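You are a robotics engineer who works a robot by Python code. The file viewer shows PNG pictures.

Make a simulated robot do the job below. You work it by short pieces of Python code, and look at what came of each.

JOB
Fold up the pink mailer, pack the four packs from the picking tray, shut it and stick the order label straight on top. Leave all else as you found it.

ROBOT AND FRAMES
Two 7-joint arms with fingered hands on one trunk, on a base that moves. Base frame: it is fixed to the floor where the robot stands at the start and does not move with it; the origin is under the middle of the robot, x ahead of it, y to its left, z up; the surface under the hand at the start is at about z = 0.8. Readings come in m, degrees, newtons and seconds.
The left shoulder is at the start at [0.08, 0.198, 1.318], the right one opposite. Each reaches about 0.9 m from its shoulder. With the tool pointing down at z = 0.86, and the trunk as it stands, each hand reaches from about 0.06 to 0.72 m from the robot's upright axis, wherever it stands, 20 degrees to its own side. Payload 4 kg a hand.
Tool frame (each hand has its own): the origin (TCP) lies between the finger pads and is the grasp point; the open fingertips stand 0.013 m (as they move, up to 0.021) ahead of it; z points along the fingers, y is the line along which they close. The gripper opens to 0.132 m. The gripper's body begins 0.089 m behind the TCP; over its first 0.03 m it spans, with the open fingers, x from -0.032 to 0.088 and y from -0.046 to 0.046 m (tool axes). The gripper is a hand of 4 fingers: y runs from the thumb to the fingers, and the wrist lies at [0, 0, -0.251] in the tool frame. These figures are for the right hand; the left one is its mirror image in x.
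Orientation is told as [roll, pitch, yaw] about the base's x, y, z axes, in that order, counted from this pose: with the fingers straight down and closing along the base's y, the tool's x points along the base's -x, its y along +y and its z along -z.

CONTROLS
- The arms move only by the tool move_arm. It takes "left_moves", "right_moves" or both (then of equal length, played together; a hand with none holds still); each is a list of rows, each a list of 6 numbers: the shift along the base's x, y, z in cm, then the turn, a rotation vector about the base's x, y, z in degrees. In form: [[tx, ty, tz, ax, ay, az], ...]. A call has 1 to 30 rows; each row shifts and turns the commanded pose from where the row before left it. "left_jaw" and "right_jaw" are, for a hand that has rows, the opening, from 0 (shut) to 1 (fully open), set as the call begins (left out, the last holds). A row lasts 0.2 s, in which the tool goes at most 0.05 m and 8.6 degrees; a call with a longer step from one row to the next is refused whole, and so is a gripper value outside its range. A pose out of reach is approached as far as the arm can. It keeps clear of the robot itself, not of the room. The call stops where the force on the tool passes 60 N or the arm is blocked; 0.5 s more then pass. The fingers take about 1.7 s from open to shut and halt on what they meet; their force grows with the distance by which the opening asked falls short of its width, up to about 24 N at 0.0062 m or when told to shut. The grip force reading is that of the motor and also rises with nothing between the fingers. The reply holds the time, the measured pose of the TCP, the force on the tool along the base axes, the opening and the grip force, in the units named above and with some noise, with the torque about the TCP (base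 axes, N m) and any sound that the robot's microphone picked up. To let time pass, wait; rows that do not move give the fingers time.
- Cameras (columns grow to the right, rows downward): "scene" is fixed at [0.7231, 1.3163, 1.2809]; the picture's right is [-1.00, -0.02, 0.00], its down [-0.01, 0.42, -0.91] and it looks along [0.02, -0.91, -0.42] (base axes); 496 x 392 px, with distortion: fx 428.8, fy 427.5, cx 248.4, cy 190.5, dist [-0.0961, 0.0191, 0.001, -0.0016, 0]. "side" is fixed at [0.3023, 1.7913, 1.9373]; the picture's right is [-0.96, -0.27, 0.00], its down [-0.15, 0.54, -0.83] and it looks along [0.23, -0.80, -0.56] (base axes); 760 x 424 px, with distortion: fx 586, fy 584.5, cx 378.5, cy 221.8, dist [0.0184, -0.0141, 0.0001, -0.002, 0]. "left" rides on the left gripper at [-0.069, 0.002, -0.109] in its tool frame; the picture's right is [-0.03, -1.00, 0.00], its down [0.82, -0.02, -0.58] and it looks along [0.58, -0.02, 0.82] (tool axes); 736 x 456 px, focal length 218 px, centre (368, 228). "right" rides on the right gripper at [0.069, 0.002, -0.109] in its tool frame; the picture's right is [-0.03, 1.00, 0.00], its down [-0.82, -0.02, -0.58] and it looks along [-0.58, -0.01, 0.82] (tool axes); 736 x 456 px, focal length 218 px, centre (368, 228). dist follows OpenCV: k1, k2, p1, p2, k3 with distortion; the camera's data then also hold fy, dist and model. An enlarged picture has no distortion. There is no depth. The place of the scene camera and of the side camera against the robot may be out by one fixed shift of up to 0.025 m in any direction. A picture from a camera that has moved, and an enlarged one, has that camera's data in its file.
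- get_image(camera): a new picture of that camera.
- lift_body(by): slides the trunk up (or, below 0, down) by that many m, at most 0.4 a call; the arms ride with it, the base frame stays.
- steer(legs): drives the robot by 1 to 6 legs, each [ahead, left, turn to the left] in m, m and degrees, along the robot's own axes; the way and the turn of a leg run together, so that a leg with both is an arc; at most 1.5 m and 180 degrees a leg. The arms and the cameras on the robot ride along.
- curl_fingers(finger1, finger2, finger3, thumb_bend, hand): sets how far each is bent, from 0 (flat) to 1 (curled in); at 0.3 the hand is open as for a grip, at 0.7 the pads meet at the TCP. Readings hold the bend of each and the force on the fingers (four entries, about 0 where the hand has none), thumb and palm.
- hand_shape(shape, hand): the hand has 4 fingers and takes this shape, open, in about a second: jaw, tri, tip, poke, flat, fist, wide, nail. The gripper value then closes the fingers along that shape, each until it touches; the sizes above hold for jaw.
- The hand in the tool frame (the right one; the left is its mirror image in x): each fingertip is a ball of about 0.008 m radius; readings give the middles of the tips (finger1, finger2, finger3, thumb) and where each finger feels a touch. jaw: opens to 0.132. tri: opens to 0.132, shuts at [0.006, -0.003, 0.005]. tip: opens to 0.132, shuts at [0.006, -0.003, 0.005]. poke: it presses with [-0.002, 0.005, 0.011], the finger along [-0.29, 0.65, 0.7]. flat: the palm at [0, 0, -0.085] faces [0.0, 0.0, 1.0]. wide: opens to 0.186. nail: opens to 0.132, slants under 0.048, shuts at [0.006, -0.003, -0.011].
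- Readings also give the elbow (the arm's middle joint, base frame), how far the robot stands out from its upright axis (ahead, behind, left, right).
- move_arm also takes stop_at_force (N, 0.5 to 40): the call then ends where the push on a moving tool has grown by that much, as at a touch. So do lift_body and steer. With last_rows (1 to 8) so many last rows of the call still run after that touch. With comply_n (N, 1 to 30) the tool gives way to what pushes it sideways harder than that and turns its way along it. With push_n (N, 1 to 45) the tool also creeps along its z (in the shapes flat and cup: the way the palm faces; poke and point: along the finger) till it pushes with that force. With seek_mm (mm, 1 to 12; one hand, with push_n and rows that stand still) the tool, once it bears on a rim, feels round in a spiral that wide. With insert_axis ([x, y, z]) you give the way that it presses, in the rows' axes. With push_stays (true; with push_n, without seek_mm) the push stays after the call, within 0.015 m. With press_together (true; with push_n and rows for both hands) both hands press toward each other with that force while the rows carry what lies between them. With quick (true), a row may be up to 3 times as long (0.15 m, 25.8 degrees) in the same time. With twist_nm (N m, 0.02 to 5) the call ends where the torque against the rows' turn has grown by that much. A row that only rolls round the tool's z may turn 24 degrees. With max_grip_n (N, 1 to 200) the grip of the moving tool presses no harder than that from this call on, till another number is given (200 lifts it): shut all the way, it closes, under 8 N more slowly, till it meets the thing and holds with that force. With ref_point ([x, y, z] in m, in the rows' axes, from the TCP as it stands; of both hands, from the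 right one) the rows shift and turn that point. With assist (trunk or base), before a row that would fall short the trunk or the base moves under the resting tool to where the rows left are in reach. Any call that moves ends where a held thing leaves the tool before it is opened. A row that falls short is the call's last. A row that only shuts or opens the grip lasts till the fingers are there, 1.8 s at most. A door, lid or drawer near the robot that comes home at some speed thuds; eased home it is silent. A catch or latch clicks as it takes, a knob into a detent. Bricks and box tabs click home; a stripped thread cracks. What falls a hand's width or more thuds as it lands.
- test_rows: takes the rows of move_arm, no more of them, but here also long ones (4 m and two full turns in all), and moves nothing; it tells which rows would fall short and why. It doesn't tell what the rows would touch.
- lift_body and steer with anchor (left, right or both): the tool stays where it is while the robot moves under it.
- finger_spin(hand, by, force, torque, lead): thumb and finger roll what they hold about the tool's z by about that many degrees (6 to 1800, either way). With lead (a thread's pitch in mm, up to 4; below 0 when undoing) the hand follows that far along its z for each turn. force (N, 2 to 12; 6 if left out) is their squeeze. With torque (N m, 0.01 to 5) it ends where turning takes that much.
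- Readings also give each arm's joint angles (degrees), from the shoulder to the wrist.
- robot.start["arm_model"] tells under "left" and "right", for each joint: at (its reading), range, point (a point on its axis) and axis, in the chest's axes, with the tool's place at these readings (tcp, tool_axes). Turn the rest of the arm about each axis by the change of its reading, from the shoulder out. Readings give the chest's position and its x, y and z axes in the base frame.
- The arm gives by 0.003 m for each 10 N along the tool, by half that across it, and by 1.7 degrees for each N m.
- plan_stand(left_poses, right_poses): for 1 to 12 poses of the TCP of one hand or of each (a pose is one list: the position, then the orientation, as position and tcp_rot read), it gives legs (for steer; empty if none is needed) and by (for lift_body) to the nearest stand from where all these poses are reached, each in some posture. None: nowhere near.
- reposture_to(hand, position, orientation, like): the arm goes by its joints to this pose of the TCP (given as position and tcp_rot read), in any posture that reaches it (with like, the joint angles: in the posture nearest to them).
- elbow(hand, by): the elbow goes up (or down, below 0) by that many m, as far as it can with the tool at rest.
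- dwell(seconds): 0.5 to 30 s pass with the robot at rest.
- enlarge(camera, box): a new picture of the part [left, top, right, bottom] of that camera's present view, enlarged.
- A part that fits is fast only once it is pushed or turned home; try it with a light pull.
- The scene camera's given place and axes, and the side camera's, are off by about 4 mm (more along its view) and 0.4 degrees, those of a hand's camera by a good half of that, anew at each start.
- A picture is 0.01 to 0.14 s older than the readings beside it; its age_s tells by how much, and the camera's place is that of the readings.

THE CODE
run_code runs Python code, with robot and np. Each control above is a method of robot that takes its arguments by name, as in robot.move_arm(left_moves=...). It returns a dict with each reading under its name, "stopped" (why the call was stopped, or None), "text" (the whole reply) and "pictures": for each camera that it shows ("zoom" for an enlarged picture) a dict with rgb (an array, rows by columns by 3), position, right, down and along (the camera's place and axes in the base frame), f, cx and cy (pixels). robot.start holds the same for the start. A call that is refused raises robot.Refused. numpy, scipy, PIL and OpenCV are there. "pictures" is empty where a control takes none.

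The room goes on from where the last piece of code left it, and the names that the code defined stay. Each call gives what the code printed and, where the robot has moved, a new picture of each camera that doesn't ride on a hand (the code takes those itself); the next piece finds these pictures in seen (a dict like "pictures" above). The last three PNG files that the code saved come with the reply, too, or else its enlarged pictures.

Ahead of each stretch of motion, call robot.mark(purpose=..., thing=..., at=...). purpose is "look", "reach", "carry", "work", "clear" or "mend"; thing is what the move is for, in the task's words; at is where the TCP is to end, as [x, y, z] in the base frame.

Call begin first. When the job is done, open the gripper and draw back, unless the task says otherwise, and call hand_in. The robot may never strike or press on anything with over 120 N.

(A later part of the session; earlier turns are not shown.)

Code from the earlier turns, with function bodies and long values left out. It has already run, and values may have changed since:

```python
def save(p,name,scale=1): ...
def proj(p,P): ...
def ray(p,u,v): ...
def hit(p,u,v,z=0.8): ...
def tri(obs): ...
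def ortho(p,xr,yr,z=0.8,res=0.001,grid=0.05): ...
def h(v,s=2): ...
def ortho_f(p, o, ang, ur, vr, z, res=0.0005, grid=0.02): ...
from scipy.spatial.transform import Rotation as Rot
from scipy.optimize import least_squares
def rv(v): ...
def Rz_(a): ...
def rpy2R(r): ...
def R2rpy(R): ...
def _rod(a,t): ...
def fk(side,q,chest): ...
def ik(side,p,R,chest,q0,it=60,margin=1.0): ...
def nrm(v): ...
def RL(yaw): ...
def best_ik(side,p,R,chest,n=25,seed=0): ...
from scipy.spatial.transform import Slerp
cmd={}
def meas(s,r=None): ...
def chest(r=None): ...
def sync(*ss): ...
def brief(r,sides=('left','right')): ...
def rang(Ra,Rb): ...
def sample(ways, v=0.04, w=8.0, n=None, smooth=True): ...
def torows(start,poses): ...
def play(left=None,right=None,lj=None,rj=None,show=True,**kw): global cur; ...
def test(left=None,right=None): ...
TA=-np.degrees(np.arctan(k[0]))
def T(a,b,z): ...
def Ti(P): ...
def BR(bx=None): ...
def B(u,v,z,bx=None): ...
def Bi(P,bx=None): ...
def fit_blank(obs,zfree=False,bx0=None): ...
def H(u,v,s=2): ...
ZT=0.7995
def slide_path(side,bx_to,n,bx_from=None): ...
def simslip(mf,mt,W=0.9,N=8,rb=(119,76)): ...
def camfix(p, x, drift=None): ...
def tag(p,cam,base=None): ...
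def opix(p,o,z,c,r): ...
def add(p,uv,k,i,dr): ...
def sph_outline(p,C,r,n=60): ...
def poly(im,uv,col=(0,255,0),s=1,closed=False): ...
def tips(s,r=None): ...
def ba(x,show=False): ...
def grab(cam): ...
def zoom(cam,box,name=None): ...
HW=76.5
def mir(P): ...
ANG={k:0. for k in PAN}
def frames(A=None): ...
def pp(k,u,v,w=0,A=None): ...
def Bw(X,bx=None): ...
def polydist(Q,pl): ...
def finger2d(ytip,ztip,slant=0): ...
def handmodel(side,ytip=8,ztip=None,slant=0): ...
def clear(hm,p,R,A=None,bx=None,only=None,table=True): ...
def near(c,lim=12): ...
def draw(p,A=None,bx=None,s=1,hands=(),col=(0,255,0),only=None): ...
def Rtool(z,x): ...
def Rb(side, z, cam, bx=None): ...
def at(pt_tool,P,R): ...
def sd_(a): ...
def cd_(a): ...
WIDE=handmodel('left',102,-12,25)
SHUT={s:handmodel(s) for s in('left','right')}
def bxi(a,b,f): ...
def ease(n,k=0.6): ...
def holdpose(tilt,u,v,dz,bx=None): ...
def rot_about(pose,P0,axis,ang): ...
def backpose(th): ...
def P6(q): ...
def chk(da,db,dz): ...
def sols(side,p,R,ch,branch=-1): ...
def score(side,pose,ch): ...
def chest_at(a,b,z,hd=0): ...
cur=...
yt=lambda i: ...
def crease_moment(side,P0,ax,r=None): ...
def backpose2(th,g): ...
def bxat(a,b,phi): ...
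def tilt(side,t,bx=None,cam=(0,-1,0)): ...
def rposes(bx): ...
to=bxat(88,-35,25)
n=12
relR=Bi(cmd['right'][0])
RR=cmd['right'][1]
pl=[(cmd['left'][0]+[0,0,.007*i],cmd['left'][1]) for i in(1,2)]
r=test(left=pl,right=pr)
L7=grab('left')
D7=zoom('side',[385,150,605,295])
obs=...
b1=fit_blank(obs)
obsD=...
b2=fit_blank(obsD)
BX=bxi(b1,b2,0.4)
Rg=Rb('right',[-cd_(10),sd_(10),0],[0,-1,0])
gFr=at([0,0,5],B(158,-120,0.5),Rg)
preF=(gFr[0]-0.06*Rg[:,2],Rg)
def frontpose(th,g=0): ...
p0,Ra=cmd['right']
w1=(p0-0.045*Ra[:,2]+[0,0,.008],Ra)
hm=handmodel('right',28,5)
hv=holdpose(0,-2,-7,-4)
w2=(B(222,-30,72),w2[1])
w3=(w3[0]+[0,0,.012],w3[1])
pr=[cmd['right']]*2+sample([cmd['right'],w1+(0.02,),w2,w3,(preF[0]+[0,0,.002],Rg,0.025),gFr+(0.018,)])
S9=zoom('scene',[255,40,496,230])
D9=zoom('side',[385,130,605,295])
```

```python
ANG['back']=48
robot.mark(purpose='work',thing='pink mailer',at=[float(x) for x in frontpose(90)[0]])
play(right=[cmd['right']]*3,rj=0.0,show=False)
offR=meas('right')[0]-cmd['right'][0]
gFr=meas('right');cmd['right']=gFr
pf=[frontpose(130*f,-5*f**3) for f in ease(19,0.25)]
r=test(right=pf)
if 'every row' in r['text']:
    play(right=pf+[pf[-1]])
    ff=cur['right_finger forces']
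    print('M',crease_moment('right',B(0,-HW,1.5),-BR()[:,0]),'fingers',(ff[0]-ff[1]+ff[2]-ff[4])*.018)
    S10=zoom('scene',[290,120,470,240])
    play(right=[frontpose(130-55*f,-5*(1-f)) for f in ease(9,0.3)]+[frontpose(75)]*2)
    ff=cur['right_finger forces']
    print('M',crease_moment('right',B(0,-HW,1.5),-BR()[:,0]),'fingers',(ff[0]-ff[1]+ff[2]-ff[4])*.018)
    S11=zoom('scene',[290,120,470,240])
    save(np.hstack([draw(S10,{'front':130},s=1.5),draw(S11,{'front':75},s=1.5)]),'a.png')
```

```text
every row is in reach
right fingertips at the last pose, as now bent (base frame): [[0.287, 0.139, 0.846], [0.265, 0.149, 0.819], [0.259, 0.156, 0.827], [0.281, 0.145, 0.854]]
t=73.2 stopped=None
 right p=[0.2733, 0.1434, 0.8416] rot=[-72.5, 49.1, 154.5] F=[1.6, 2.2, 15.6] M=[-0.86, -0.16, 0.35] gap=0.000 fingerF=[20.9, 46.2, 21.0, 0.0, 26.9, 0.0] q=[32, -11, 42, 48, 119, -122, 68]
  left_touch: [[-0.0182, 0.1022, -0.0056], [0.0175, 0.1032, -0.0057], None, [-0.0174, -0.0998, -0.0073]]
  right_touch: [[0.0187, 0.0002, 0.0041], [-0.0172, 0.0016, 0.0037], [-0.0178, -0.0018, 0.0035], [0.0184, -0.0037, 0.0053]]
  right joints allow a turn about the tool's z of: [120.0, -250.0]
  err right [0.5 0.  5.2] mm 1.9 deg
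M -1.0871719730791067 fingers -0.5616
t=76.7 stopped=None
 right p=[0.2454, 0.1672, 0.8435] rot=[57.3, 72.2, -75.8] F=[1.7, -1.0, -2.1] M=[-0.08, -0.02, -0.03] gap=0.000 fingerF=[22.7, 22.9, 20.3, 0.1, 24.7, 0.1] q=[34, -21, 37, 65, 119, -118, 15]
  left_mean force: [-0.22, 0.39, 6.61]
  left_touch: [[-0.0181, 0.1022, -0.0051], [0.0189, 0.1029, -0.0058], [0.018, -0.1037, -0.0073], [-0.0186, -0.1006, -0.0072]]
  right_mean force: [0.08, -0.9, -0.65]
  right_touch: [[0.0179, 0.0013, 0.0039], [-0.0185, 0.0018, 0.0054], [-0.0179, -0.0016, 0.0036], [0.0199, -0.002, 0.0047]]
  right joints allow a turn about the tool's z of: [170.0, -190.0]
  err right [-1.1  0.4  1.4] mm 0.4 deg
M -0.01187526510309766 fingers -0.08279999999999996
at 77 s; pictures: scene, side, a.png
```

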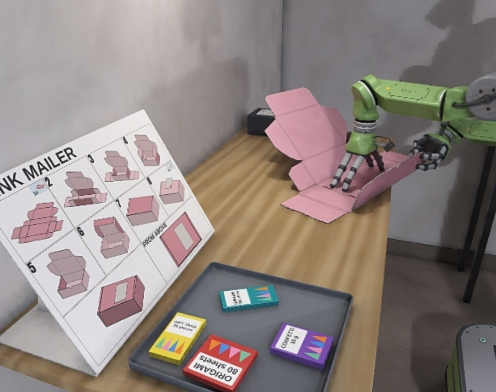

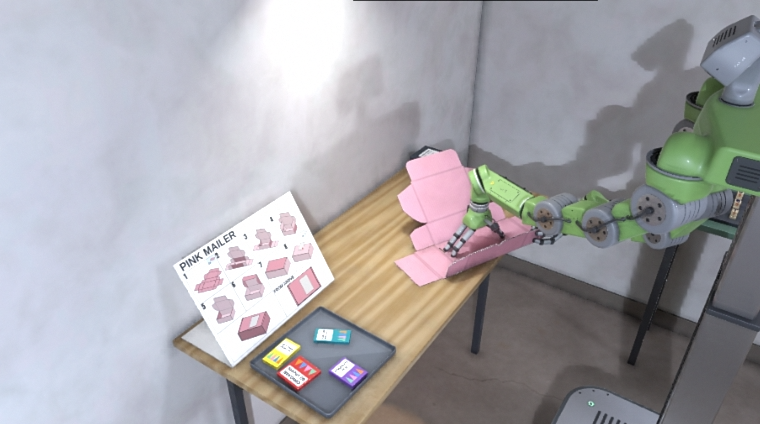

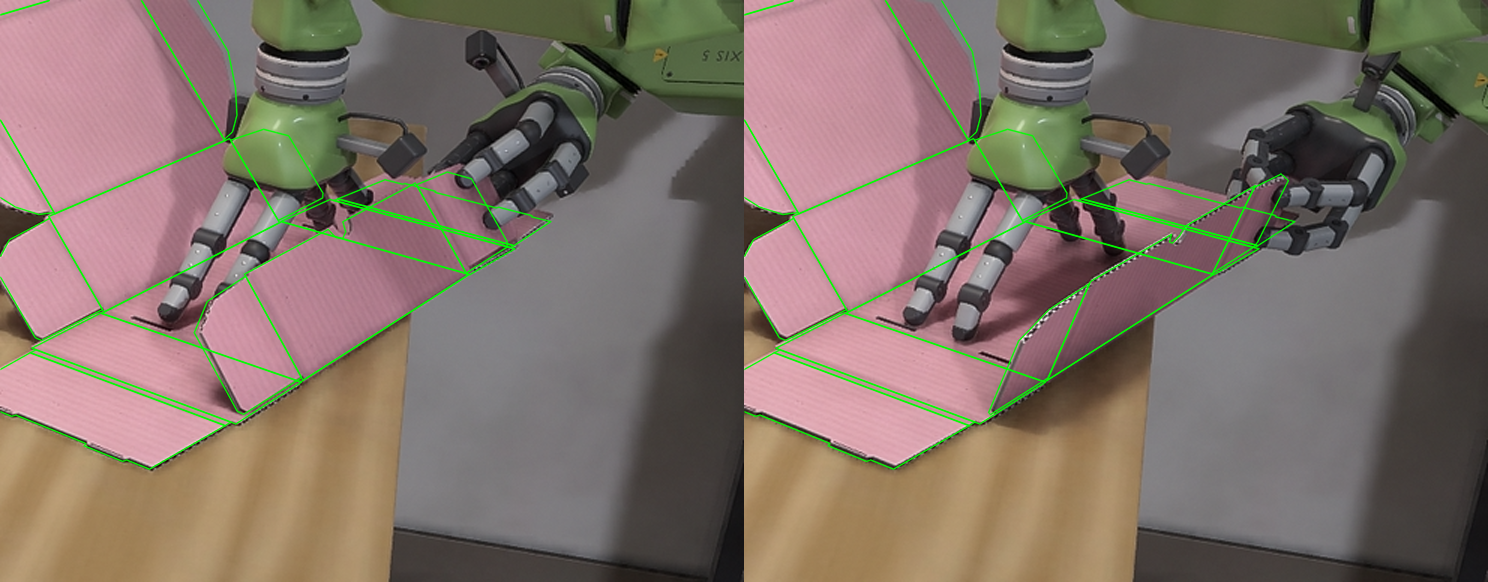

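```python
def pushpose(hm,R,panel,uv,A,tool,face=-1,bx=None,gap=0.,panels=None):
    Rk,t=frames(A)[panel];nrmw=BR(bx)@Rk[:,2]*face
    P=Bw(Rk@np.array([uv[0],uv[1],face*9.5])+t,bx);p,_=at(tool,P,R)
    for i in range(12):
        d=min(v[0] for v in clear(hm,p,R,A,bx,only=panels or [panel]).values())-gap
        if d>-0.2: break
        p=p+nrmw*(-d)/1000
    return (p,R)
def tiltv(side,t,bx=None,yaw=0):
    sg=1 if side=='right' else -1
    z=Rz_(sg*yaw)@np.array([-sg*sd_(t),0,-cd_(t)]);c=Rz_(sg*yaw)@np.array([-sg*cd_(t),0,sd_(t)])
    return Rb(side,z,c,bx)
p0,Ra=cmd['right']
q1=frontpose(66);q2=(q1[0]-0.052*q1[1][:,2],q1[1])
robot.mark(purpose='clear',thing='pink mailer',at=[float(x) for x in q2[0]])
play(right=[frontpose(70),q1]+sample([q1,q2],v=0.02),rj=0.22)
S12=zoom('scene',[290,120,470,240])
save(np.hstack([draw(S12,{'front':a},s=1.5,only=['front','eFL','eFR']) for a in(55,65)]),'a.png')
print([np.round(Bi(t),1) for t in tips('right')])
```

```text
t=78.2 stopped=None
 right p=[0.2025, 0.1369, 0.8469] rot=[68.7, 64.7, -65.1] F=[0.3, 0.8, -0.3] M=[-0.02, -0.04, 0.02] gap=0.028 fingerF=[0.1, 0.0, 0.0, 0.0, 0.0, 0.1] q=[44, -22, 38, 66, 127, -132, 13]
  left_touch: [[-0.0177, 0.102, -0.0061], [0.0179, 0.1014, -0.0054], [0.0175, -0.1039, -0.0078], [-0.0191, -0.0999, -0.0071]]
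  right joints allow a turn about the tool's z of: [180.0, -190.0]
  err right [-2.6  1.8 -1.2] mm 0.2 deg
[array([208.6, -86.7,  71.6]), array([215.3, -72.6,  39. ]), array([ 214.4, -113.5,   21.9]), array([ 207.3, -128.8,   54.7])]
at 78 s; pictures: scene, side, a.png
```

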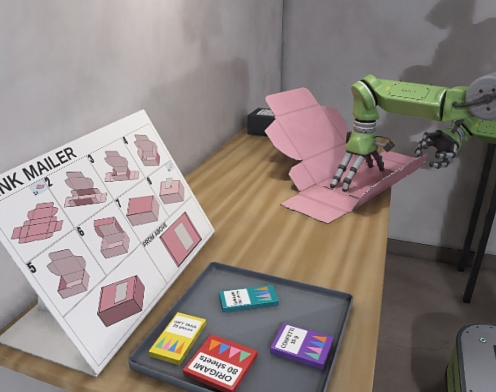

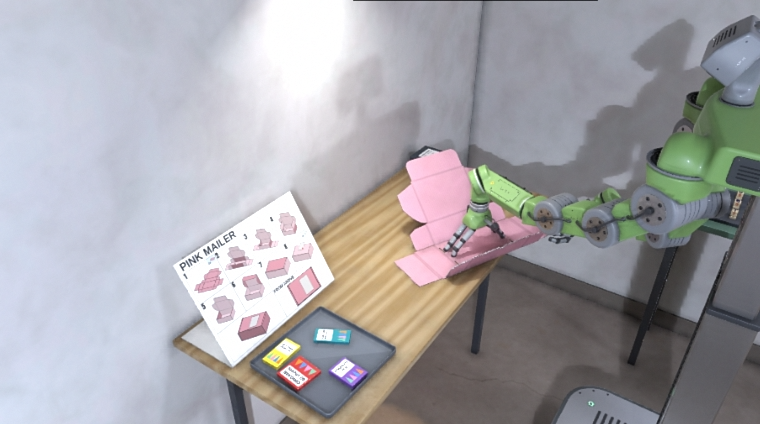

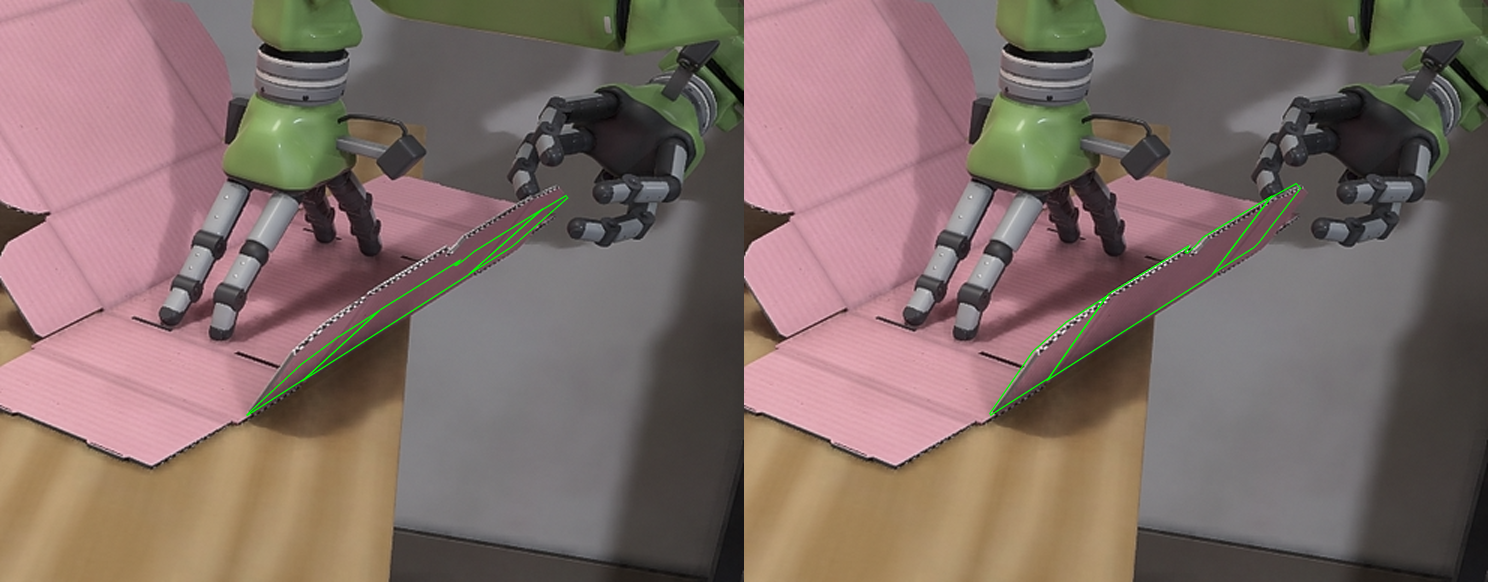

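```python
ANG.update(front=63,back=48,oR=0)
def earpath(side,which,psis,tl=45,bx=None,A0=None):
    sg=1 if side=='right' else -1;nm='e'+which+('R' if sg>0 else 'L');sv=-1 if which=='F' else 1
    R=tiltv(side,tl,bx);out=[]
    ysign=np.sign(R[:,1]@BR(bx)[:,1])*(-sv)
    for ps in psis:
        r=np.interp(ps,[0,90],[58 if which=='B' else 52,26]);s=np.interp(ps,[0,90,120],[52,50,45])
        A={**(A0 or {}),nm:ps}
        out.append(pushpose(SHUT[side],R,nm,(sg*(117+s),sv*(76.5+r)),A,[18*sg,8*ysign,5],bx=bx))
    return out,nm
def spheres(hm,p,R): return p+hm[0][:,:3]@R.T/1000,hm[0][:,3]
def handgap(h1,q1,h2,q2):
    a,ra=spheres(h1,*q1);b,rb=spheres(h2,*q2);d=np.linalg.norm(a[:,None]-b,axis=-1)*1000-ra[:,None]-rb;i,j=np.unravel_index(d.argmin(),d.shape);return round(float(d[i,j])),str(h1[1][i]),str(h2[1][j])
psis=[0,20,40,60,80,100,116]
for w in 'FB':
    ep,nm=earpath('right',w,psis)
    for ps,q in zip(psis,ep): print(nm,ps,np.round(Bi(q[0])),near(clear(SHUT['right'],*q,{nm:ps}),9),handgap(SHUT['right'],q,WIDE,meas('left')),near(clear(WIDE,*meas('left'),{nm:ps},only=[nm]),6))
eF,_=earpath('right','F',psis);eB,_=earpath('right','B',psis);R45=eF[0][1]
def off(q,u=0,v=0,z=0,bx=None): return (q[0]+BR(bx)@np.array([u,v,z])/1000,q[1])
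pr1=sample([cmd['right'],off(eF[0],32,-24,4)+(0.03,),off(eF[0],4,-12,-2)+(0.025,)]+[q+(0.02,) for q in eF])
pr2=sample([eF[-1],off(eF[-1],55,18,8)+(0.03,),(B(222,70,50),R45),off(eB[0],32,22,4),off(eB[0],5,12,0)+(0.025,)]+[q+(0.02,) for q in eB])
print(len(pr1),len(pr2))
print([near(clear(SHUT['right'],*q,{'eFR':60}),8) for q in pr2[:12]])
print([near(clear(SHUT['right'],*q),8) for q in pr1[:8]])
test(right=pr1+pr2)
```

```text
eFR 0 [ 185. -131.   27.] {'eFR': (-0.1, 'f1m')} (121, 'f1T', 'f1T') {}
eFR 20 [ 188. -105.   34.] {'eFR': (-0.1, 'f1m')} (103, 'f1T', 'f1d') {}
eFR 40 [179. -80.  40.] {'eFR': (0.0, 'f1T')} (81, 'f1T', 'f1m') {}
eFR 60 [167. -65.  41.] {'eFR': (0.0, 'f1T')} (63, 'f1T', 'f1m') {}
eFR 80 [151. -55.  40.] {'eFR': (0.0, 'f1T')} (45, 'f1T', 'f1m') {}
eFR 100 [137. -52.  38.] {'eFR': (0.0, 'thT')} (33, 'f1T', 'f1m') {}
eFR 116 [127. -54.  37.] {'eFR': (-0.0, 'thT')} (29, 'f1T', 'f1m') {'eFR': (3.6, 'f1m')}
eBR 0 [185. 144.  17.] {'table': (-7.5, 'f2T'), 'eBR': (-0.5, 'thm')} (112, 'thT', 'f2T') {}
eBR 20 [189. 120.  29.] {'eBR': (-0.1, 'thm'), 'table': (4.9, 'f2T')} (97, 'thT', 'f2T') {}
eBR 40 [179.  95.  41.] {'eBR': (0.0, 'thm')} (78, 'thT', 'f2m') {}
eBR 60 [167.  80.  46.] {'eBR': (-0.0, 'thT')} (60, 'thT', 'f2m') {}
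eBR 80 [151.  69.  46.] {'eBR': (0.0, 'thT')} (43, 'thT', 'f2m') {}
eBR 100 [136.  65.  45.] {'eBR': (0.0, 'f1T')} (30, 'thT', 'f2m') {}
eBR 116 [126.  67.  43.] {'eBR': (-0.0, 'f1T')} (24, 'thT', 'f2m') {'eBR': (-1.6, 'f2m')}
13 16
[{'eFR': (-8.7, 'f1d')}, {'eFR': (2.9, 'f1T')}, {}, {}, {}, {}, {'table': (3.2, 'f2T')}, {'table': (-4.9, 'f2T')}, {'table': (-7.5, 'f2T')}, {'table': (-5.8, 'f2T'), 'eBR': (-3.9, 'thm')}, {'eBR': (-8.3, 'thd'), 'table': (4.5, 'f2T')}, {'eBR': (-5.8, 'f1T')}]
[{}, {}, {}, {}, {}, {}, {'eFR': (1.8, 'f1m')}, {'eFR': (-7.7, 'f1m')}]
every row is in reach
right fingertips at the last pose, as now bent (base frame): [[0.412, 0.091, 0.853], [0.395, 0.072, 0.828], [0.363, 0.101, 0.827], [0.38, 0.122, 0.853]]
at 78 s; pictures: scene, side
```

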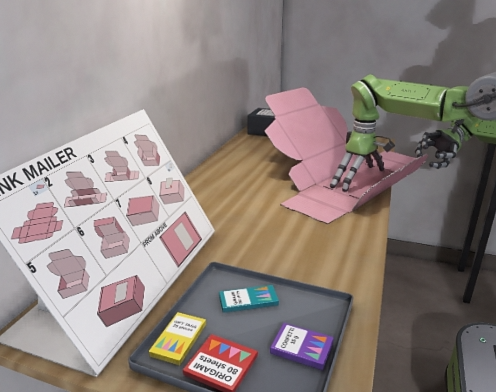

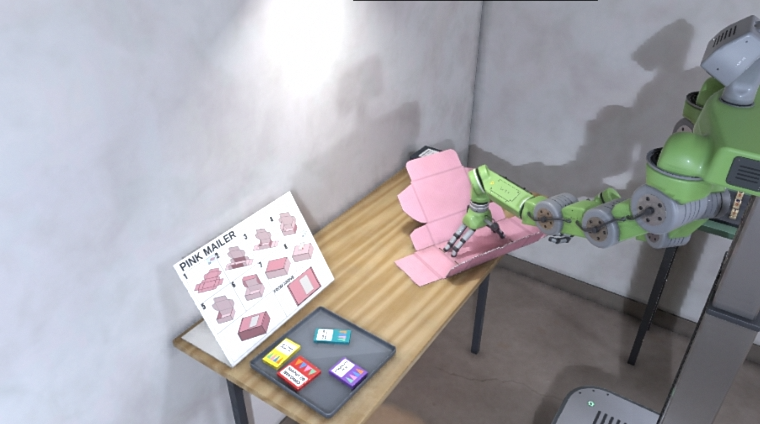

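```python
def earpath(side,which,psis,tl=45,bx=None,A0=None,zmin=31):
    sg=1 if side=='right' else -1;nm='e'+which+('R' if sg>0 else 'L');sv=-1 if which=='F' else 1
    R=tiltv(side,tl,bx);out=[]
    ysign=np.sign(R[:,1]@BR(bx)[:,1])*(-sv)
    for ps in psis:
        r=np.interp(ps,[0,90],[58 if which=='B' else 52,26]);s=np.interp(ps,[0,90,120],[54,50,45])
        A={**(A0 or {}),nm:ps}
        p,_=pushpose(SHUT[side],R,nm,(sg*(117+s),sv*(76.5+r)),A,[18*sg,8*ysign,5],bx=bx)
        if p[2]<ZT+zmin/1000:
            p[2]=ZT+zmin/1000
            while clear(SHUT[side],p,R,A,bx,only=[nm])[nm][0]<-0.2: p=p+BR(bx)[:,1]*sv*0.001
        out.append((p,R))
    return out,nm
eF,_=earpath('right','F',[0,20,40,60,80,100,118]);eB,_=earpath('right','B',[0,20,40,60,80,100,114])
print([np.round(Bi(q[0])) for q in eB])
pr1=sample([cmd['right'],off(eF[0],32,-24,4)+(0.03,),off(eF[0],4,-12,-2)+(0.025,)]+[q+(0.018,) for q in eF])
pr2=sample([eF[-1],off(eF[-1],55,10,8)+(0.03,),(B(228,70,50),R45),off(eB[0],34,16,5),off(eB[0],5,10,0)+(0.025,)]+[q+(0.018,) for q in eB]+[off(eB[-1],62,-22,10)+(0.03,)])
print([near(clear(SHUT['right'],*q,{'eFR':60}),6) for q in pr2[:12]])
robot.mark(purpose='work',thing='pink mailer',at=[float(x) for x in eF[-1][0]])
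play(right=pr1,rj=0.0)
La=grab('left')
robot.mark(purpose='work',thing='pink mailer',at=[float(x) for x in eB[-1][0]])
if not cur['stopped']: play(right=pr2)
Lb=grab('left');Rb_=grab('right')
A={'eFR':60,'eBR':58}
save(np.vstack([draw(La,{'eFR':118},only=['eFR','eBR','front']),draw(Lb,A,only=['eFR','eBR','front'])]),'a.png');save(draw(Rb_,A,s=2,only=['eFR','eBR','front','back','oR']),'b.png')
```

```text
[array([187., 140.,  31.]), array([190., 118.,  31.]), array([180.,  95.,  42.]), array([167.,  80.,  46.]), array([151.,  69.,  46.]), array([136.,  65.,  45.]), array([128.,  66.,  44.])]
[{'eFR': (-8.3, 'f1d')}, {'eFR': (3.5, 'f1T')}, {}, {}, {}, {}, {}, {}, {'eBR': (5.5, 'thd')}, {'eBR': (-8.5, 'thd')}, {'eBR': (-8.3, 'f1d')}, {'eBR': (-5.8, 'f2d')}]
t=81.5 stopped=None
 right p=[0.2955, 0.1729, 0.837] rot=[0.3, 45.0, -131.7] F=[-0.1, -0.7, 1.4] M=[0.01, -0.02, 0.01] gap=0.000 fingerF=[0.1, 0.1, 0.0, 0.1, 0.0, 0.0] q=[16, -20, 48, 75, 82, -114, 52]
  left_touch: [[-0.0175, 0.102, -0.0064], [0.0181, 0.1013, -0.0061], None, [-0.019, -0.1016, -0.0084]]
  right joints allow a turn about the tool's z of: [130.0, -230.0]
  err right [-2.  -0.1  0.4] mm 0.2 deg
t=85.7 stopped=None
 right p=[0.3249, 0.0623, 0.854] rot=[0.8, 45.1, -131.7] F=[0.3, 0.0, -0.9] M=[-0.01, -0.01, -0.03] gap=0.000 fingerF=[0.0, 0.0, 0.0, 0.0, 0.0, 0.0] q=[26, 0, 44, 57, 87, -121, 48]
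  left_touch: [[-0.0176, 0.102, -0.0054], [0.0178, 0.1018, -0.0061], [0.0176, -0.1038, -0.008], [-0.0182, -0.1008, -0.007]]
  right joints allow a turn about the tool's z of: [140.0, -230.0]
  err right [-3.2  2.   0.9] mm 0.6 deg
at 86 s; pictures: scene, side, a.png, b.png
```

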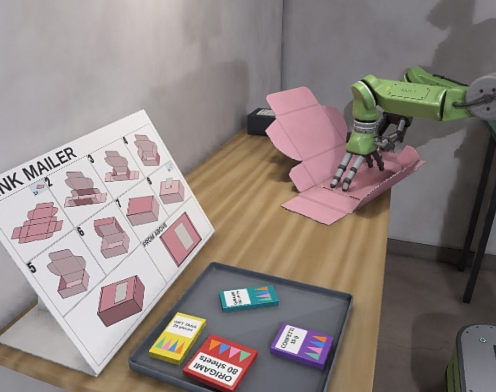

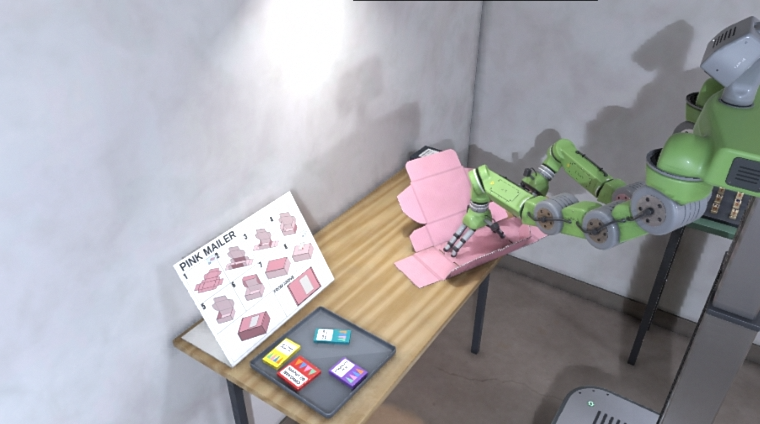

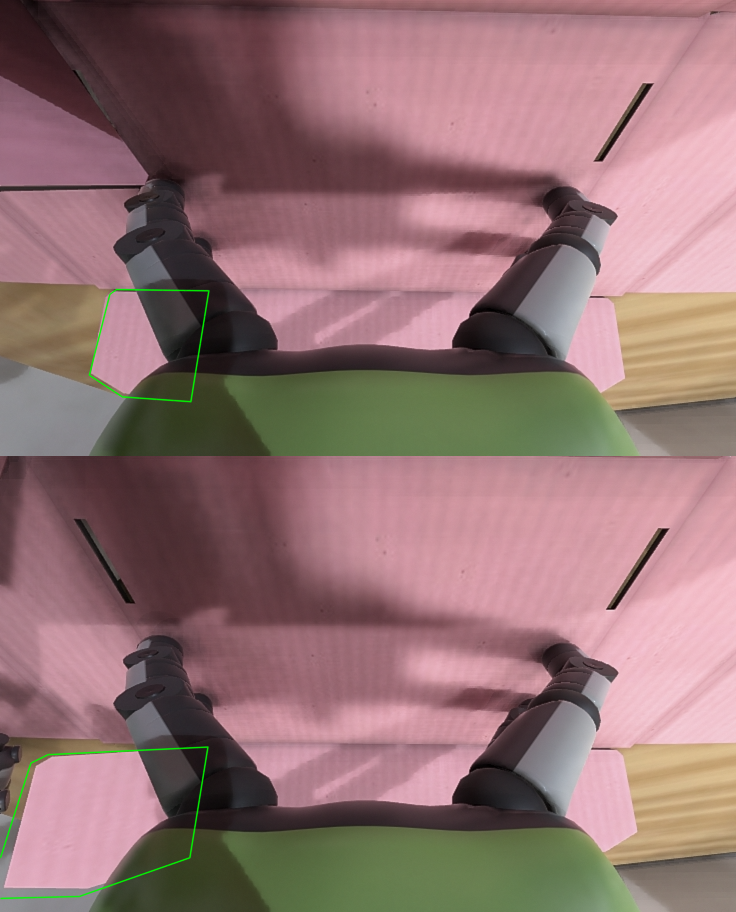

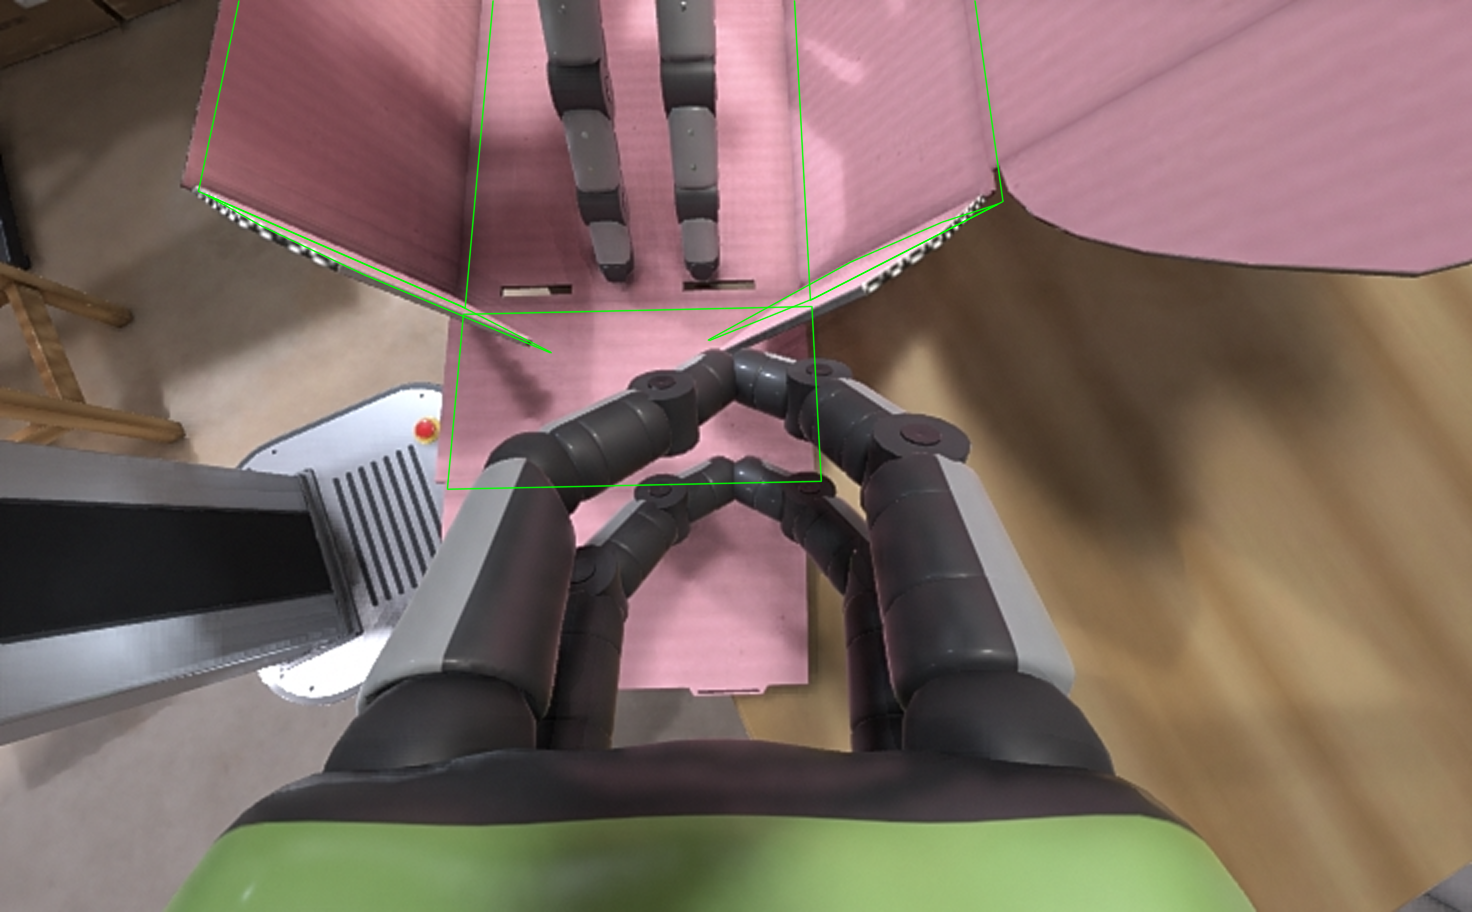

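```python
def fit(obs,angs=(),pose=True,apply=True,zfree=False):
    global BX
    bx0=BX
    def un(x): return (dict(c=bx0['c']+np.array([x[0],x[1],0])/1000,ang=bx0['ang']+x[2]) if pose else bx0),{k:ANG[k]+x[4+i] for i,k in enumerate(angs)}
    def res(x):
        bx,A=un(x);Fm=frames(A);r=[]
        for p,uv,k,P in obs:
            W=Bw(Fm[k][0]@np.array(P,float)+Fm[k][1]+[0,0,x[3] if zfree else 0],bx);r+=list((proj(p,W)-uv)*((W-p['position'])@p['along'])/p['f']*1000)
        return np.r_[r,x*1e-3]
    o=least_squares(res,np.zeros(4+len(angs)),loss='soft_l1');bx,A=un(o.x)
    print('box',np.round(Ti(B(0,0,0,bx))[:2],1),'phi %.1f'%(TA-90-bx['ang']),'moved',np.round(BR(bx0).T@np.r_[o.x[:2],0],1)[:2],'%.1f deg'%o.x[2],('dz %.1f'%o.x[3]) if zfree else '',{k:round(float(v),1) for k,v in A.items()},'res',np.round(o.fun[:2*len(obs)],1))
    if apply: BX=bx;ANG.update(A)
    return bx,A
ANG.update(eFR=60,eBR=58)
obs=[(Lb,(80,519-456),'base',(114.6,-56,1.5)),(Lb,(129,602-456),'base',(114.6,-24.8,1.5)),(Lb,(663,529-456),'base',(-114.6,-56,1.5)),(Lb,(611,609-456),'base',(-114.6,-24.8,1.5)),
(Rb_,H(501,291),'base',(114.6,-56,1.5)),(Rb_,H(571,290),'base',(114.6,-24.8,1.5)),(Rb_,H(683,286),'base',(114.6,24.8,1.5)),(Rb_,H(755,285),'base',(114.6,56,1.5)),
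(Lb,(6,430),'eBR',(190,136,1.5)),(Lb,(33,309),'eBR',(190,82,1.5)),(Rb_,H(866,290),'eBR',(190,136,0)),(Rb_,H(997,168),'back',(111,153,1.5)),
(Rb_,H(337,267),'eFR',(190,-136,0)),(Rb_,H(531,345),'eFR',(188,-80,0)),(Rb_,H(184,185),'front',(117,-153,0))]
fit(obs,['front','back','eFR','eBR'])
P,R=meas('right')
for uv in((661,383),(819,369),(920,434),(515,445)):
    o_,d=ray(Rb_,*H(*uv));o_=R.T@(o_-P);d=R.T@d;print(np.round((o_+d*(0.028-o_[0])/d[0])*1000))
print([np.round(Bi(t),1) for t in tips('left')])
```

```text
box [ 80.7 -29.6] phi 24.4 moved [-4.3 -4. ] 0.3 deg  {'front': 61.0, 'back': 45.0, 'eFR': 58.1, 'eBR': 48.9} res [-1.3 -0.4 -0.5 -0.1  2.   0.1  1.4  0.4  0.6  0.2  0.8 -0.2  0.8  0.2
  0.2 -0.2 -0.9  1.2  0.6 -0.9  1.6  0.  -2.2  2.2 -0.8 -0.1  1.1  0.2
  0.6 -0.5]
[ 28. -14. -20.]
[ 28.  22. -15.]
[ 28.  35. -43.]
[ 28. -36. -44.]
[array([104.4,  -2.8,  10.2]), array([105.5,  32.1,   9.7]), array([-100.8,   34.4,    9.7]), array([-98.2,  -1.6,  10.3])]
at 86 s; pictures: none, as the robot has not moved
```

```python
def HM(side,y):
    return handmodel(side,y,float(np.interp(y,[8,74,86,102],[5,5,-1.5,-12])),float(np.interp(y,[8,21,50,74,102],[-28,-20,-3,13,30])))
SHUT={s:HM(s,8) for s in('left','right')};WIDE=HM('left',102)
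def flappath(side,ths,v0=-25,v1=-5,bx=None):
    sg=1 if side=='right' else -1;n='R' if sg>0 else 'L';out=[]
    for th in ths:
        R=tiltv(side,np.interp(th,[0,100],[74,55]),bx);A={'o'+n:th}
        out.append(pushpose(SHUT[side],R,'i'+n,(sg*np.interp(th,[0,60],[262,255]),np.interp(th,[10,70],[v0,v1])),A,[18*sg,0,5],bx=bx))
    return out
ths=[0,15,30,45,60,75,90,103];fp=flappath('right',ths)
for th,q in zip(ths,fp): print(th,np.round(Bi(q[0])),near(clear(SHUT['right'],*q,{'oR':th}),12),handgap(SHUT['right'],q,WIDE,meas('left')))
sync('right')
pr=sample([cmd['right'],(B(275,0,45),tiltv('right',58)),(B(312,-22,5),tiltv('right',70),0.03),off(fp[0],28,-2,-12)+(0.03,),off(fp[0],4,0,-8)+(0.02,)]+[q+(0.028,) for q in fp])
print(len(pr),[near(clear(SHUT['right'],*q),12) for q in pr[:10]])
test(right=pr)
```

```text
0 [272. -25. -32.] {'iR': (-0.1, 'thm')} (144, 'f1T', 'f1T')
15 [269. -23.  10.] {'iR': (-0.1, 'thm')} (139, 'f1T', 'f1T')
30 [256. -18.  48.] {'iR': (-0.0, 'f1T')} (134, 'f1T', 'f1T')
45 [235. -13.  77.] {'iR': (-0.0, 'f1T')} (127, 'f2T', 'f1T')
60 [208.  -8. 100.] {'iR': (-0.0, 'f1T')} (113, 'f2T', 'f1m')
75 [178.  -5. 116.] {'iR': (-0.0, 'f1T')} (96, 'f2T', 'f1m')
90 [144.  -5. 124.] {'iR': (-0.0, 'f1T')} (74, 'f1T', 'palm')
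103 [113.  -5. 123.] {'iR': (-0.0, 'f1T')} (44, 'f1T', 'palm')
17 [{}, {}, {}, {}, {'iR': (8.7, 'thT')}, {}, {}, {'iR': (-8.1, 'thm')}, {'iR': (1.0, 'f3d')}, {'iR': (1.1, 'f2T')}]
every row is in reach
right fingertips at the last pose, as now bent (base frame): [[0.358, 0.161, 0.934], [0.343, 0.145, 0.905], [0.337, 0.151, 0.905], [0.351, 0.167, 0.936]]
at 86 s; pictures: scene, side
```

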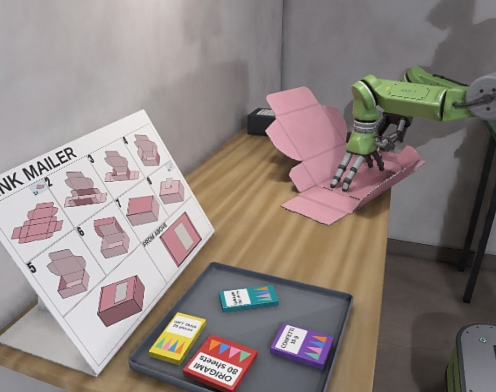

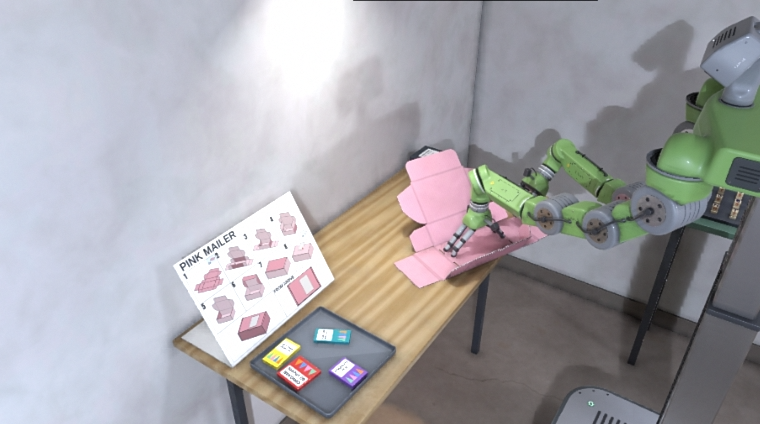

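```python
robot.mark(purpose='work',thing='pink mailer',at=[float(x) for x in fp[-1][0]])
lp=[(cmd['left'][0]-[0,0,.0015*i],cmd['left'][1]) for i in(1,2)]
play(left=lp,right=pr)
Rc=grab('right');Sc=zoom('scene',[290,90,470,230]);Lc=grab('left')
A={'oR':90,'sR':10,'iR':10,'eFR':90,'eBR':90}
save(np.vstack([draw(Rc,A,only=['oR','iR','front','back']),draw(Lc,A,only=['oR','iR','eBR','base'])]),'a.png');save(draw(Sc,A,s=2),'b.png')
```

```text
t=89.6 stopped=None
 left p=[0.4314, 0.2248, 0.7959] rot=[0.3, 0.4, 137.8] F=[0.5, 1.3, 8.7] M=[0.09, -0.09, 0.04] gap=0.186 fingerF=[2.2, 1.7, 2.9, 0.0, 2.1, 0.0] q=[-24, 44, 15, 29, 34, -106, -56]
 right p=[0.3421, 0.1558, 0.923] rot=[-0.6, 54.9, -131.7] F=[-1.2, -1.3, -0.3] M=[0.02, -0.01, -0.05] gap=0.000 fingerF=[0.1, 0.0, 0.1, 0.0, 0.0, 0.0] q=[18, -11, 53, 66, 95, -119, 58]
  left_touch: [[-0.0184, 0.1032, -0.0066], [0.0179, 0.1024, -0.0059], [0.0179, -0.1036, -0.0075], [-0.0191, -0.1012, -0.0085]]
  left joints allow a turn about the tool's z of: [110.0, -230.0]
  right joints allow a turn about the tool's z of: [130.0, -240.0]
  err left [-0.1 -0.1  5.9] mm 0.5 deg
  err right [-0.7  0.3  0.2] mm 0.6 deg
at 90 s; pictures: scene, side, a.png, b.png
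```

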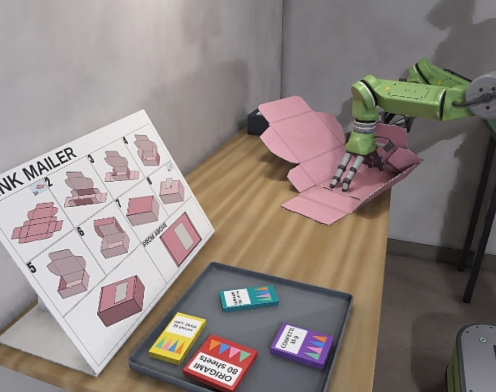

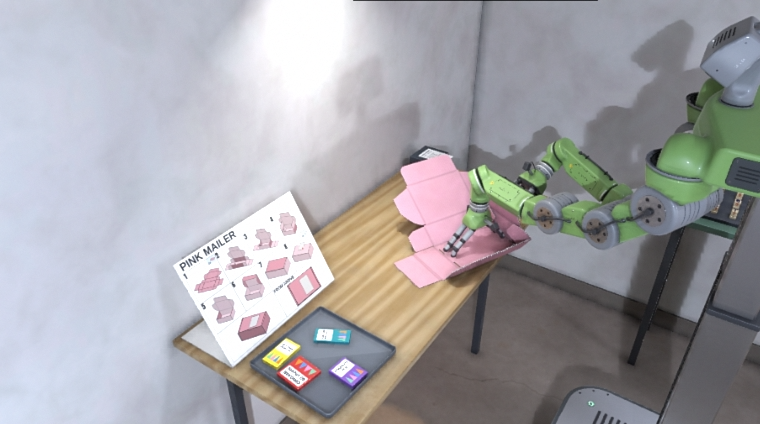

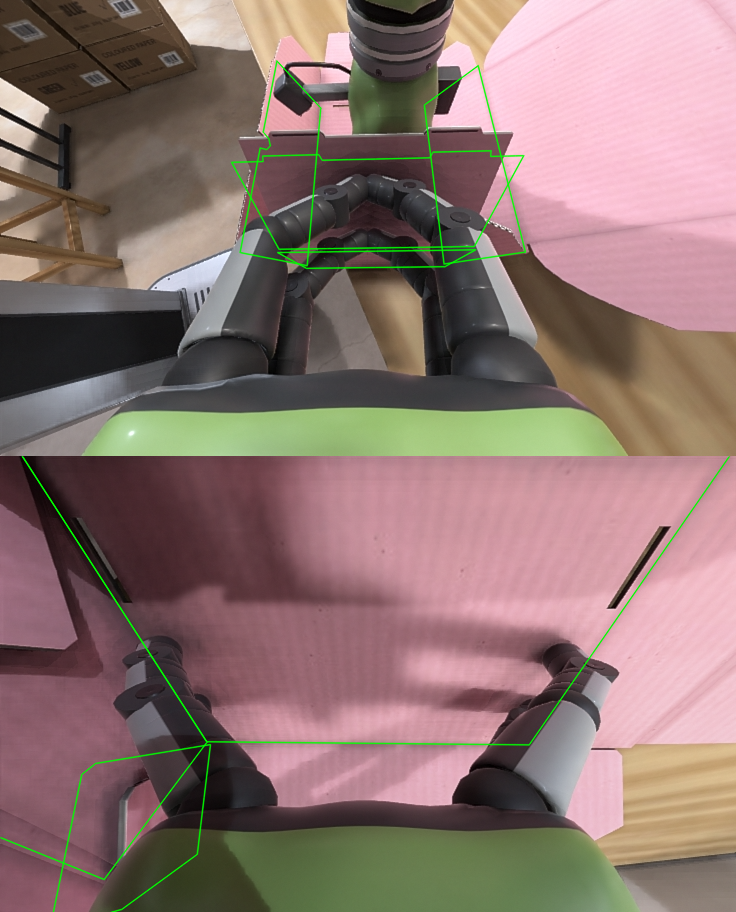

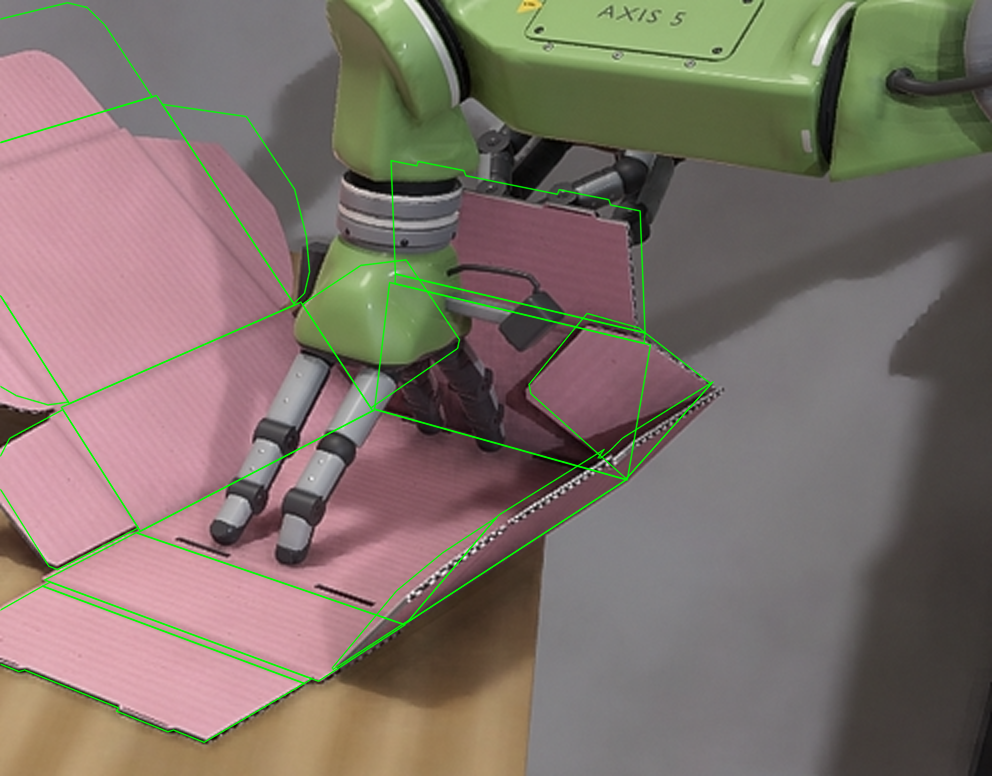

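```python
ANG.update(oR=90,sR=12,iR=12,eFR=90,eBR=90,front=56,back=38)
obs=[(Lc,(80,518-456),'base',(114.6,-56,1.5)),(Lc,(127,602-456),'base',(114.6,-24.8,1.5)),(Lc,(665,527-456),'base',(-114.6,-56,1.5)),(Lc,(611,608-456),'base',(-114.6,-24.8,1.5)),
(Rc,(527,246),'back',(111,153,1.5)),(Sc,H(54,409),'back',(-111,153,1.5)),(Sc,H(124,128),'lid',(110,303.5,1.5)),(Sc,H(722,391),'front',(117,-153,0)),(Sc,H(527,387),'eFR',(188,-80,1.5)),(Sc,H(585,326),'eFR',(190,-136,1.5)),
(Rc,(238,136),'iR',(279.6,-70.6,0)),(Rc,(513,134),'iR',(279.6,70.6,0)),(Sc,H(629,225),'iR',(279.6,-70.6,0)),(Sc,H(636,329),'oR',(199,-73.5,0))]
fit(obs,['front','back','lid','eFR','oR','sR','iR'])
def Vpose(side,u,v,z,pitch=18,yaw=0,roll=0,ytip=102,bx=None):
    # (u,v,z): middle between the two upper fingertips' u / hand's v / hand's z
    sg=1 if side=='right' else -1
    R=tiltv(side,90-pitch,bx);R=rv(R[:,2]*(-roll*sg))@R;R=Rz_(-sg*yaw)@R
    zt=float(np.interp(ytip,[74,86,102],[5,-1.5,-12]))
    p=B(0,v,z,bx)-R[:,2]*zt/1000;up=p+R@np.array([18*sg,0,zt])/1000
    return (p+BR(bx)[:,0]*(sg*u-Bi(up,bx)[0])/1000,R)
def tipsat(hm,q): W,_=spheres(hm,*q);return {str(l):np.round(Bi(w)).astype(int).tolist() for w,l in zip(W,hm[1]) if l.endswith('T')}
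WR=HM('right',102)
for a in((126,52,29,18,-10,0),(126,-4,24,18,-10,11),(108,-4,24,18,0,11),(108,0,33,18,0,0)):
    q=Vpose('right',*a);print(a,tipsat(WR,q))
```

```text
box [ 81.9 -29.8] phi 24.4 moved [-0.4  1.1] -0.1 deg  {'front': 55.2, 'back': 37.7, 'lid': -1.5, 'eFR': 102.6, 'oR': 95.2, 'sR': 20.3, 'iR': 0.0} res [-2.7 -0.1 -0.7  0.2  1.8  0.9  1.9  1.  -0.8  0.3  1.3  1.3 -0.2 -0.1
 -0.5  0.4 -1.8  2.2  2.3 -2.3  2.9  2.5  0.1  0.2 -3.2 -0.7 -0.1  7.9]
(126, 52, 29, 18, -10, 0) {'f1T': [108, 151, 46], 'thT': [144, -49, 46], 'f2T': [119, 153, 12], 'f3T': [155, -47, 12]}
(126, -4, 24, 18, -10, 11) {'f1T': [103, 89, 59], 'thT': [149, -106, 22], 'f2T': [112, 98, 26], 'f3T': [159, -97, -11]}
(108, -4, 24, 18, 0, 11) {'f1T': [102, 93, 59], 'thT': [114, -108, 22], 'f2T': [113, 100, 26], 'f3T': [125, -101, -11]}
(108, 0, 33, 18, 0, 0) {'f1T': [108, 102, 50], 'thT': [108, -102, 50], 'f2T': [119, 102, 16], 'f3T': [119, -102, 16]}
at 90 s; pictures: none, as the robot has not moved
```

```python
def Vpose(side,u,v,z,pitch=18,yaw=0,roll=0,ytip=102,bx=None):
    sg=1 if side=='right' else -1
    R=tiltv(side,90-pitch,bx);R=rv(BR(bx)[:,0]*roll)@R;R=Rz_(-sg*yaw)@R
    zt=float(np.interp(ytip,[74,86,102],[5,-1.5,-12]))
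    p=B(0,v,z,bx)-R[:,2]*zt/1000;up=p+R@np.array([18*sg,0,zt])/1000
    return (p+BR(bx)[:,0]*(sg*u-Bi(up,bx)[0])/1000,R)
def settle(hm,q,A0,groups):
    A=dict(A0);why={}
    for k,(lo,hi,pn) in groups.items():
        A[k]=hi+0.;last=None
        for a in np.arange(hi,lo-.1,-2.):
            c=clear(hm,*q,{**A,k:a},only=pn);m=min(c.items(),key=lambda kv:kv[1][0])
            if m[1][0]<0: last=(m[0],m[1][1],m[1][2][:2].astype(int).tolist());break
            A[k]=a
        why[k]=(float(A[k]),last)
    return A,why
G={'oR':(45,100,['oR','sR','iR']),'back':(38,96,['back','lid','dR']),'front':(55,96,['front'])}
A0=dict(sR=8,iR=3,eFR=80,eBR=80,lid=0)
VW=[(158,50,34,20,-8,0),(140,52,30,18,-10,0),(126,52,29,18,-10,0),(126,25,28,18,-10,4),(126,-5,24,18,-10,11),(117,-5,24,18,-5,11),(107,-4,24,18,0,11),(107,0,33,18,0,0)]
for a in VW:
    q=Vpose('right',*a);A,why=settle(WR,q,A0,G);A['eFR']=A['eBR']=min(90,A['oR'])
    print(a,tipsat(WR,q),'\n   ',why,near(clear(WR,*q,A),4),handgap(WR,q,WIDE,meas('left')))
for y in(94,89,86):
    hm=HM('right',y);q=Vpose('right',110,0,33,18,0,0,y);A,why=settle(hm,q,A0,G);print(y,why)
```

```text
(158, 50, 34, 20, -8, 0) {'f1T': [144, 150, 51], 'thT': [172, -52, 51], 'f2T': [156, 152, 17], 'f3T': [184, -50, 17]} 
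    {'oR': (52.0, ('oR', 'thT', [191, -52])), 'back': (40.0, ('dR', 'f1T', [144, 165])), 'front': (56.0, None)} {'dR': (0.7, 'f1d'), 'oR': (1.2, 'thT'), 'sR': (3.3, 'thd')} (76, 'f3T', 'f1T')
(140, 52, 30, 18, -10, 0) {'f1T': [122, 151, 47], 'thT': [158, -49, 47], 'f2T': [133, 153, 13], 'f3T': [169, -47, 13]} 
    {'oR': (60.0, ('oR', 'thT', [179, -49])), 'back': (44.0, ('dR', 'f1m', [143, 161])), 'front': (56.0, None)} {'oR': (0.4, 'thT'), 'dR': (0.8, 'f1m'), 'eFR': (1.8, 'thT')} (61, 'f3T', 'f1T')
(126, 52, 29, 18, -10, 0) {'f1T': [108, 151, 46], 'thT': [144, -49, 46], 'f2T': [119, 153, 12], 'f3T': [155, -47, 12]} 
    {'oR': (74.0, ('oR', 'thT', [170, -49])), 'back': (48.0, ('dR', 'f1m', [137, 157])), 'front': (56.0, None)} {'oR': (1.0, 'thT'), 'dR': (1.0, 'f1m'), 'eFR': (3.1, 'thT'), 'table': (3.9, 'f2T')} (50, 'f3T', 'f1T')
(126, 25, 28, 18, -10, 4) {'f1T': [108, 123, 52], 'thT': [144, -77, 38], 'f2T': [119, 127, 18], 'f3T': [154, -73, 4]} 
    {'oR': (70.0, ('oR', 'thT', [163, -77])), 'back': (62.0, ('back', 'f1d', [122, 144])), 'front': (56.0, None)} {'oR': (0.3, 'thT'), 'back': (1.9, 'f1d'), 'eBR': (2.2, 'f1d')} (67, 'f3m', 'f1T')
(126, -5, 24, 18, -10, 11) {'f1T': [109, 89, 60], 'thT': [143, -108, 21], 'f2T': [118, 98, 27], 'f3T': [153, -99, -12]} 
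    {'oR': (96.0, ('oR', 'f1d', [181, 85])), 'back': (92.0, ('back', 'f1d', [119, 137])), 'front': (56.0, None)} {'oR': (0.3, 'f1d'), 'back': (0.7, 'f1d'), 'eBR': (1.2, 'f1d')} (50, 'f1T', 'f2m')
(117, -5, 24, 18, -5, 11) {'f1T': [108, 91, 60], 'thT': [126, -108, 21], 'f2T': [119, 98, 27], 'f3T': [136, -101, -12]} 
    {'oR': (96.0, ('oR', 'f1d', [181, 84])), 'back': (92.0, ('back', 'f1d', [122, 138])), 'front': (56.0, None)} {'back': (0.5, 'f1d'), 'oR': (0.7, 'f1d'), 'eBR': (1.2, 'f1d')} (50, 'f2m', 'f2T')
(107, -4, 24, 18, 0, 11) {'f1T': [107, 93, 60], 'thT': [107, -107, 21], 'f2T': [118, 99, 27], 'f3T': [118, -101, -12]} 
    {'oR': (96.0, ('oR', 'f1d', [182, 82])), 'back': (92.0, ('back', 'f1d', [120, 138])), 'front': (64.0, ('front', 'thd', [123, -111]))} {'back': (-0.0, 'f1d'), 'eBR': (0.1, 'f1m'), 'oR': (0.1, 'f1d'), 'front': (0.2, 'thd'), 'eFR': (0.3, 'thm')} (47, 'f2m', 'f2T')
(107, 0, 33, 18, 0, 0) {'f1T': [107, 102, 50], 'thT': [107, -102, 50], 'f2T': [118, 102, 16], 'f3T': [118, -102, 16]} 
    {'oR': (88.0, ('oR', 'f1m', [178, 83])), 'back': (82.0, ('back', 'f1d', [123, 132])), 'front': (82.0, ('front', 'thd', [123, -132]))} {'front': (0.1, 'thd'), 'back': (0.1, 'f1d'), 'eFR': (0.2, 'thm'), 'eBR': (0.2, 'f1m'), 'oR': (1.0, 'f1m')} (48, 'f2m', 'f2T')
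94 {'oR': (88.0, ('oR', 'f1m', [176, 84])), 'back': (88.0, ('back', 'f1d', [120, 129])), 'front': (88.0, ('front', 'thd', [120, -129]))}
89 {'oR': (96.0, ('oR', 'f1d', [172, 85])), 'back': (92.0, ('back', 'f1d', [120, 128])), 'front': (92.0, ('front', 'thd', [120, -128]))}
86 {'oR': (100.0, ('oR', 'f1d', [171, 83])), 'back': (96.0, ('back', 'f1d', [120, 128])), 'front': (96.0, ('front', 'thd', [120, -128]))}
at 90 s; pictures: none, as the robot has not moved
```

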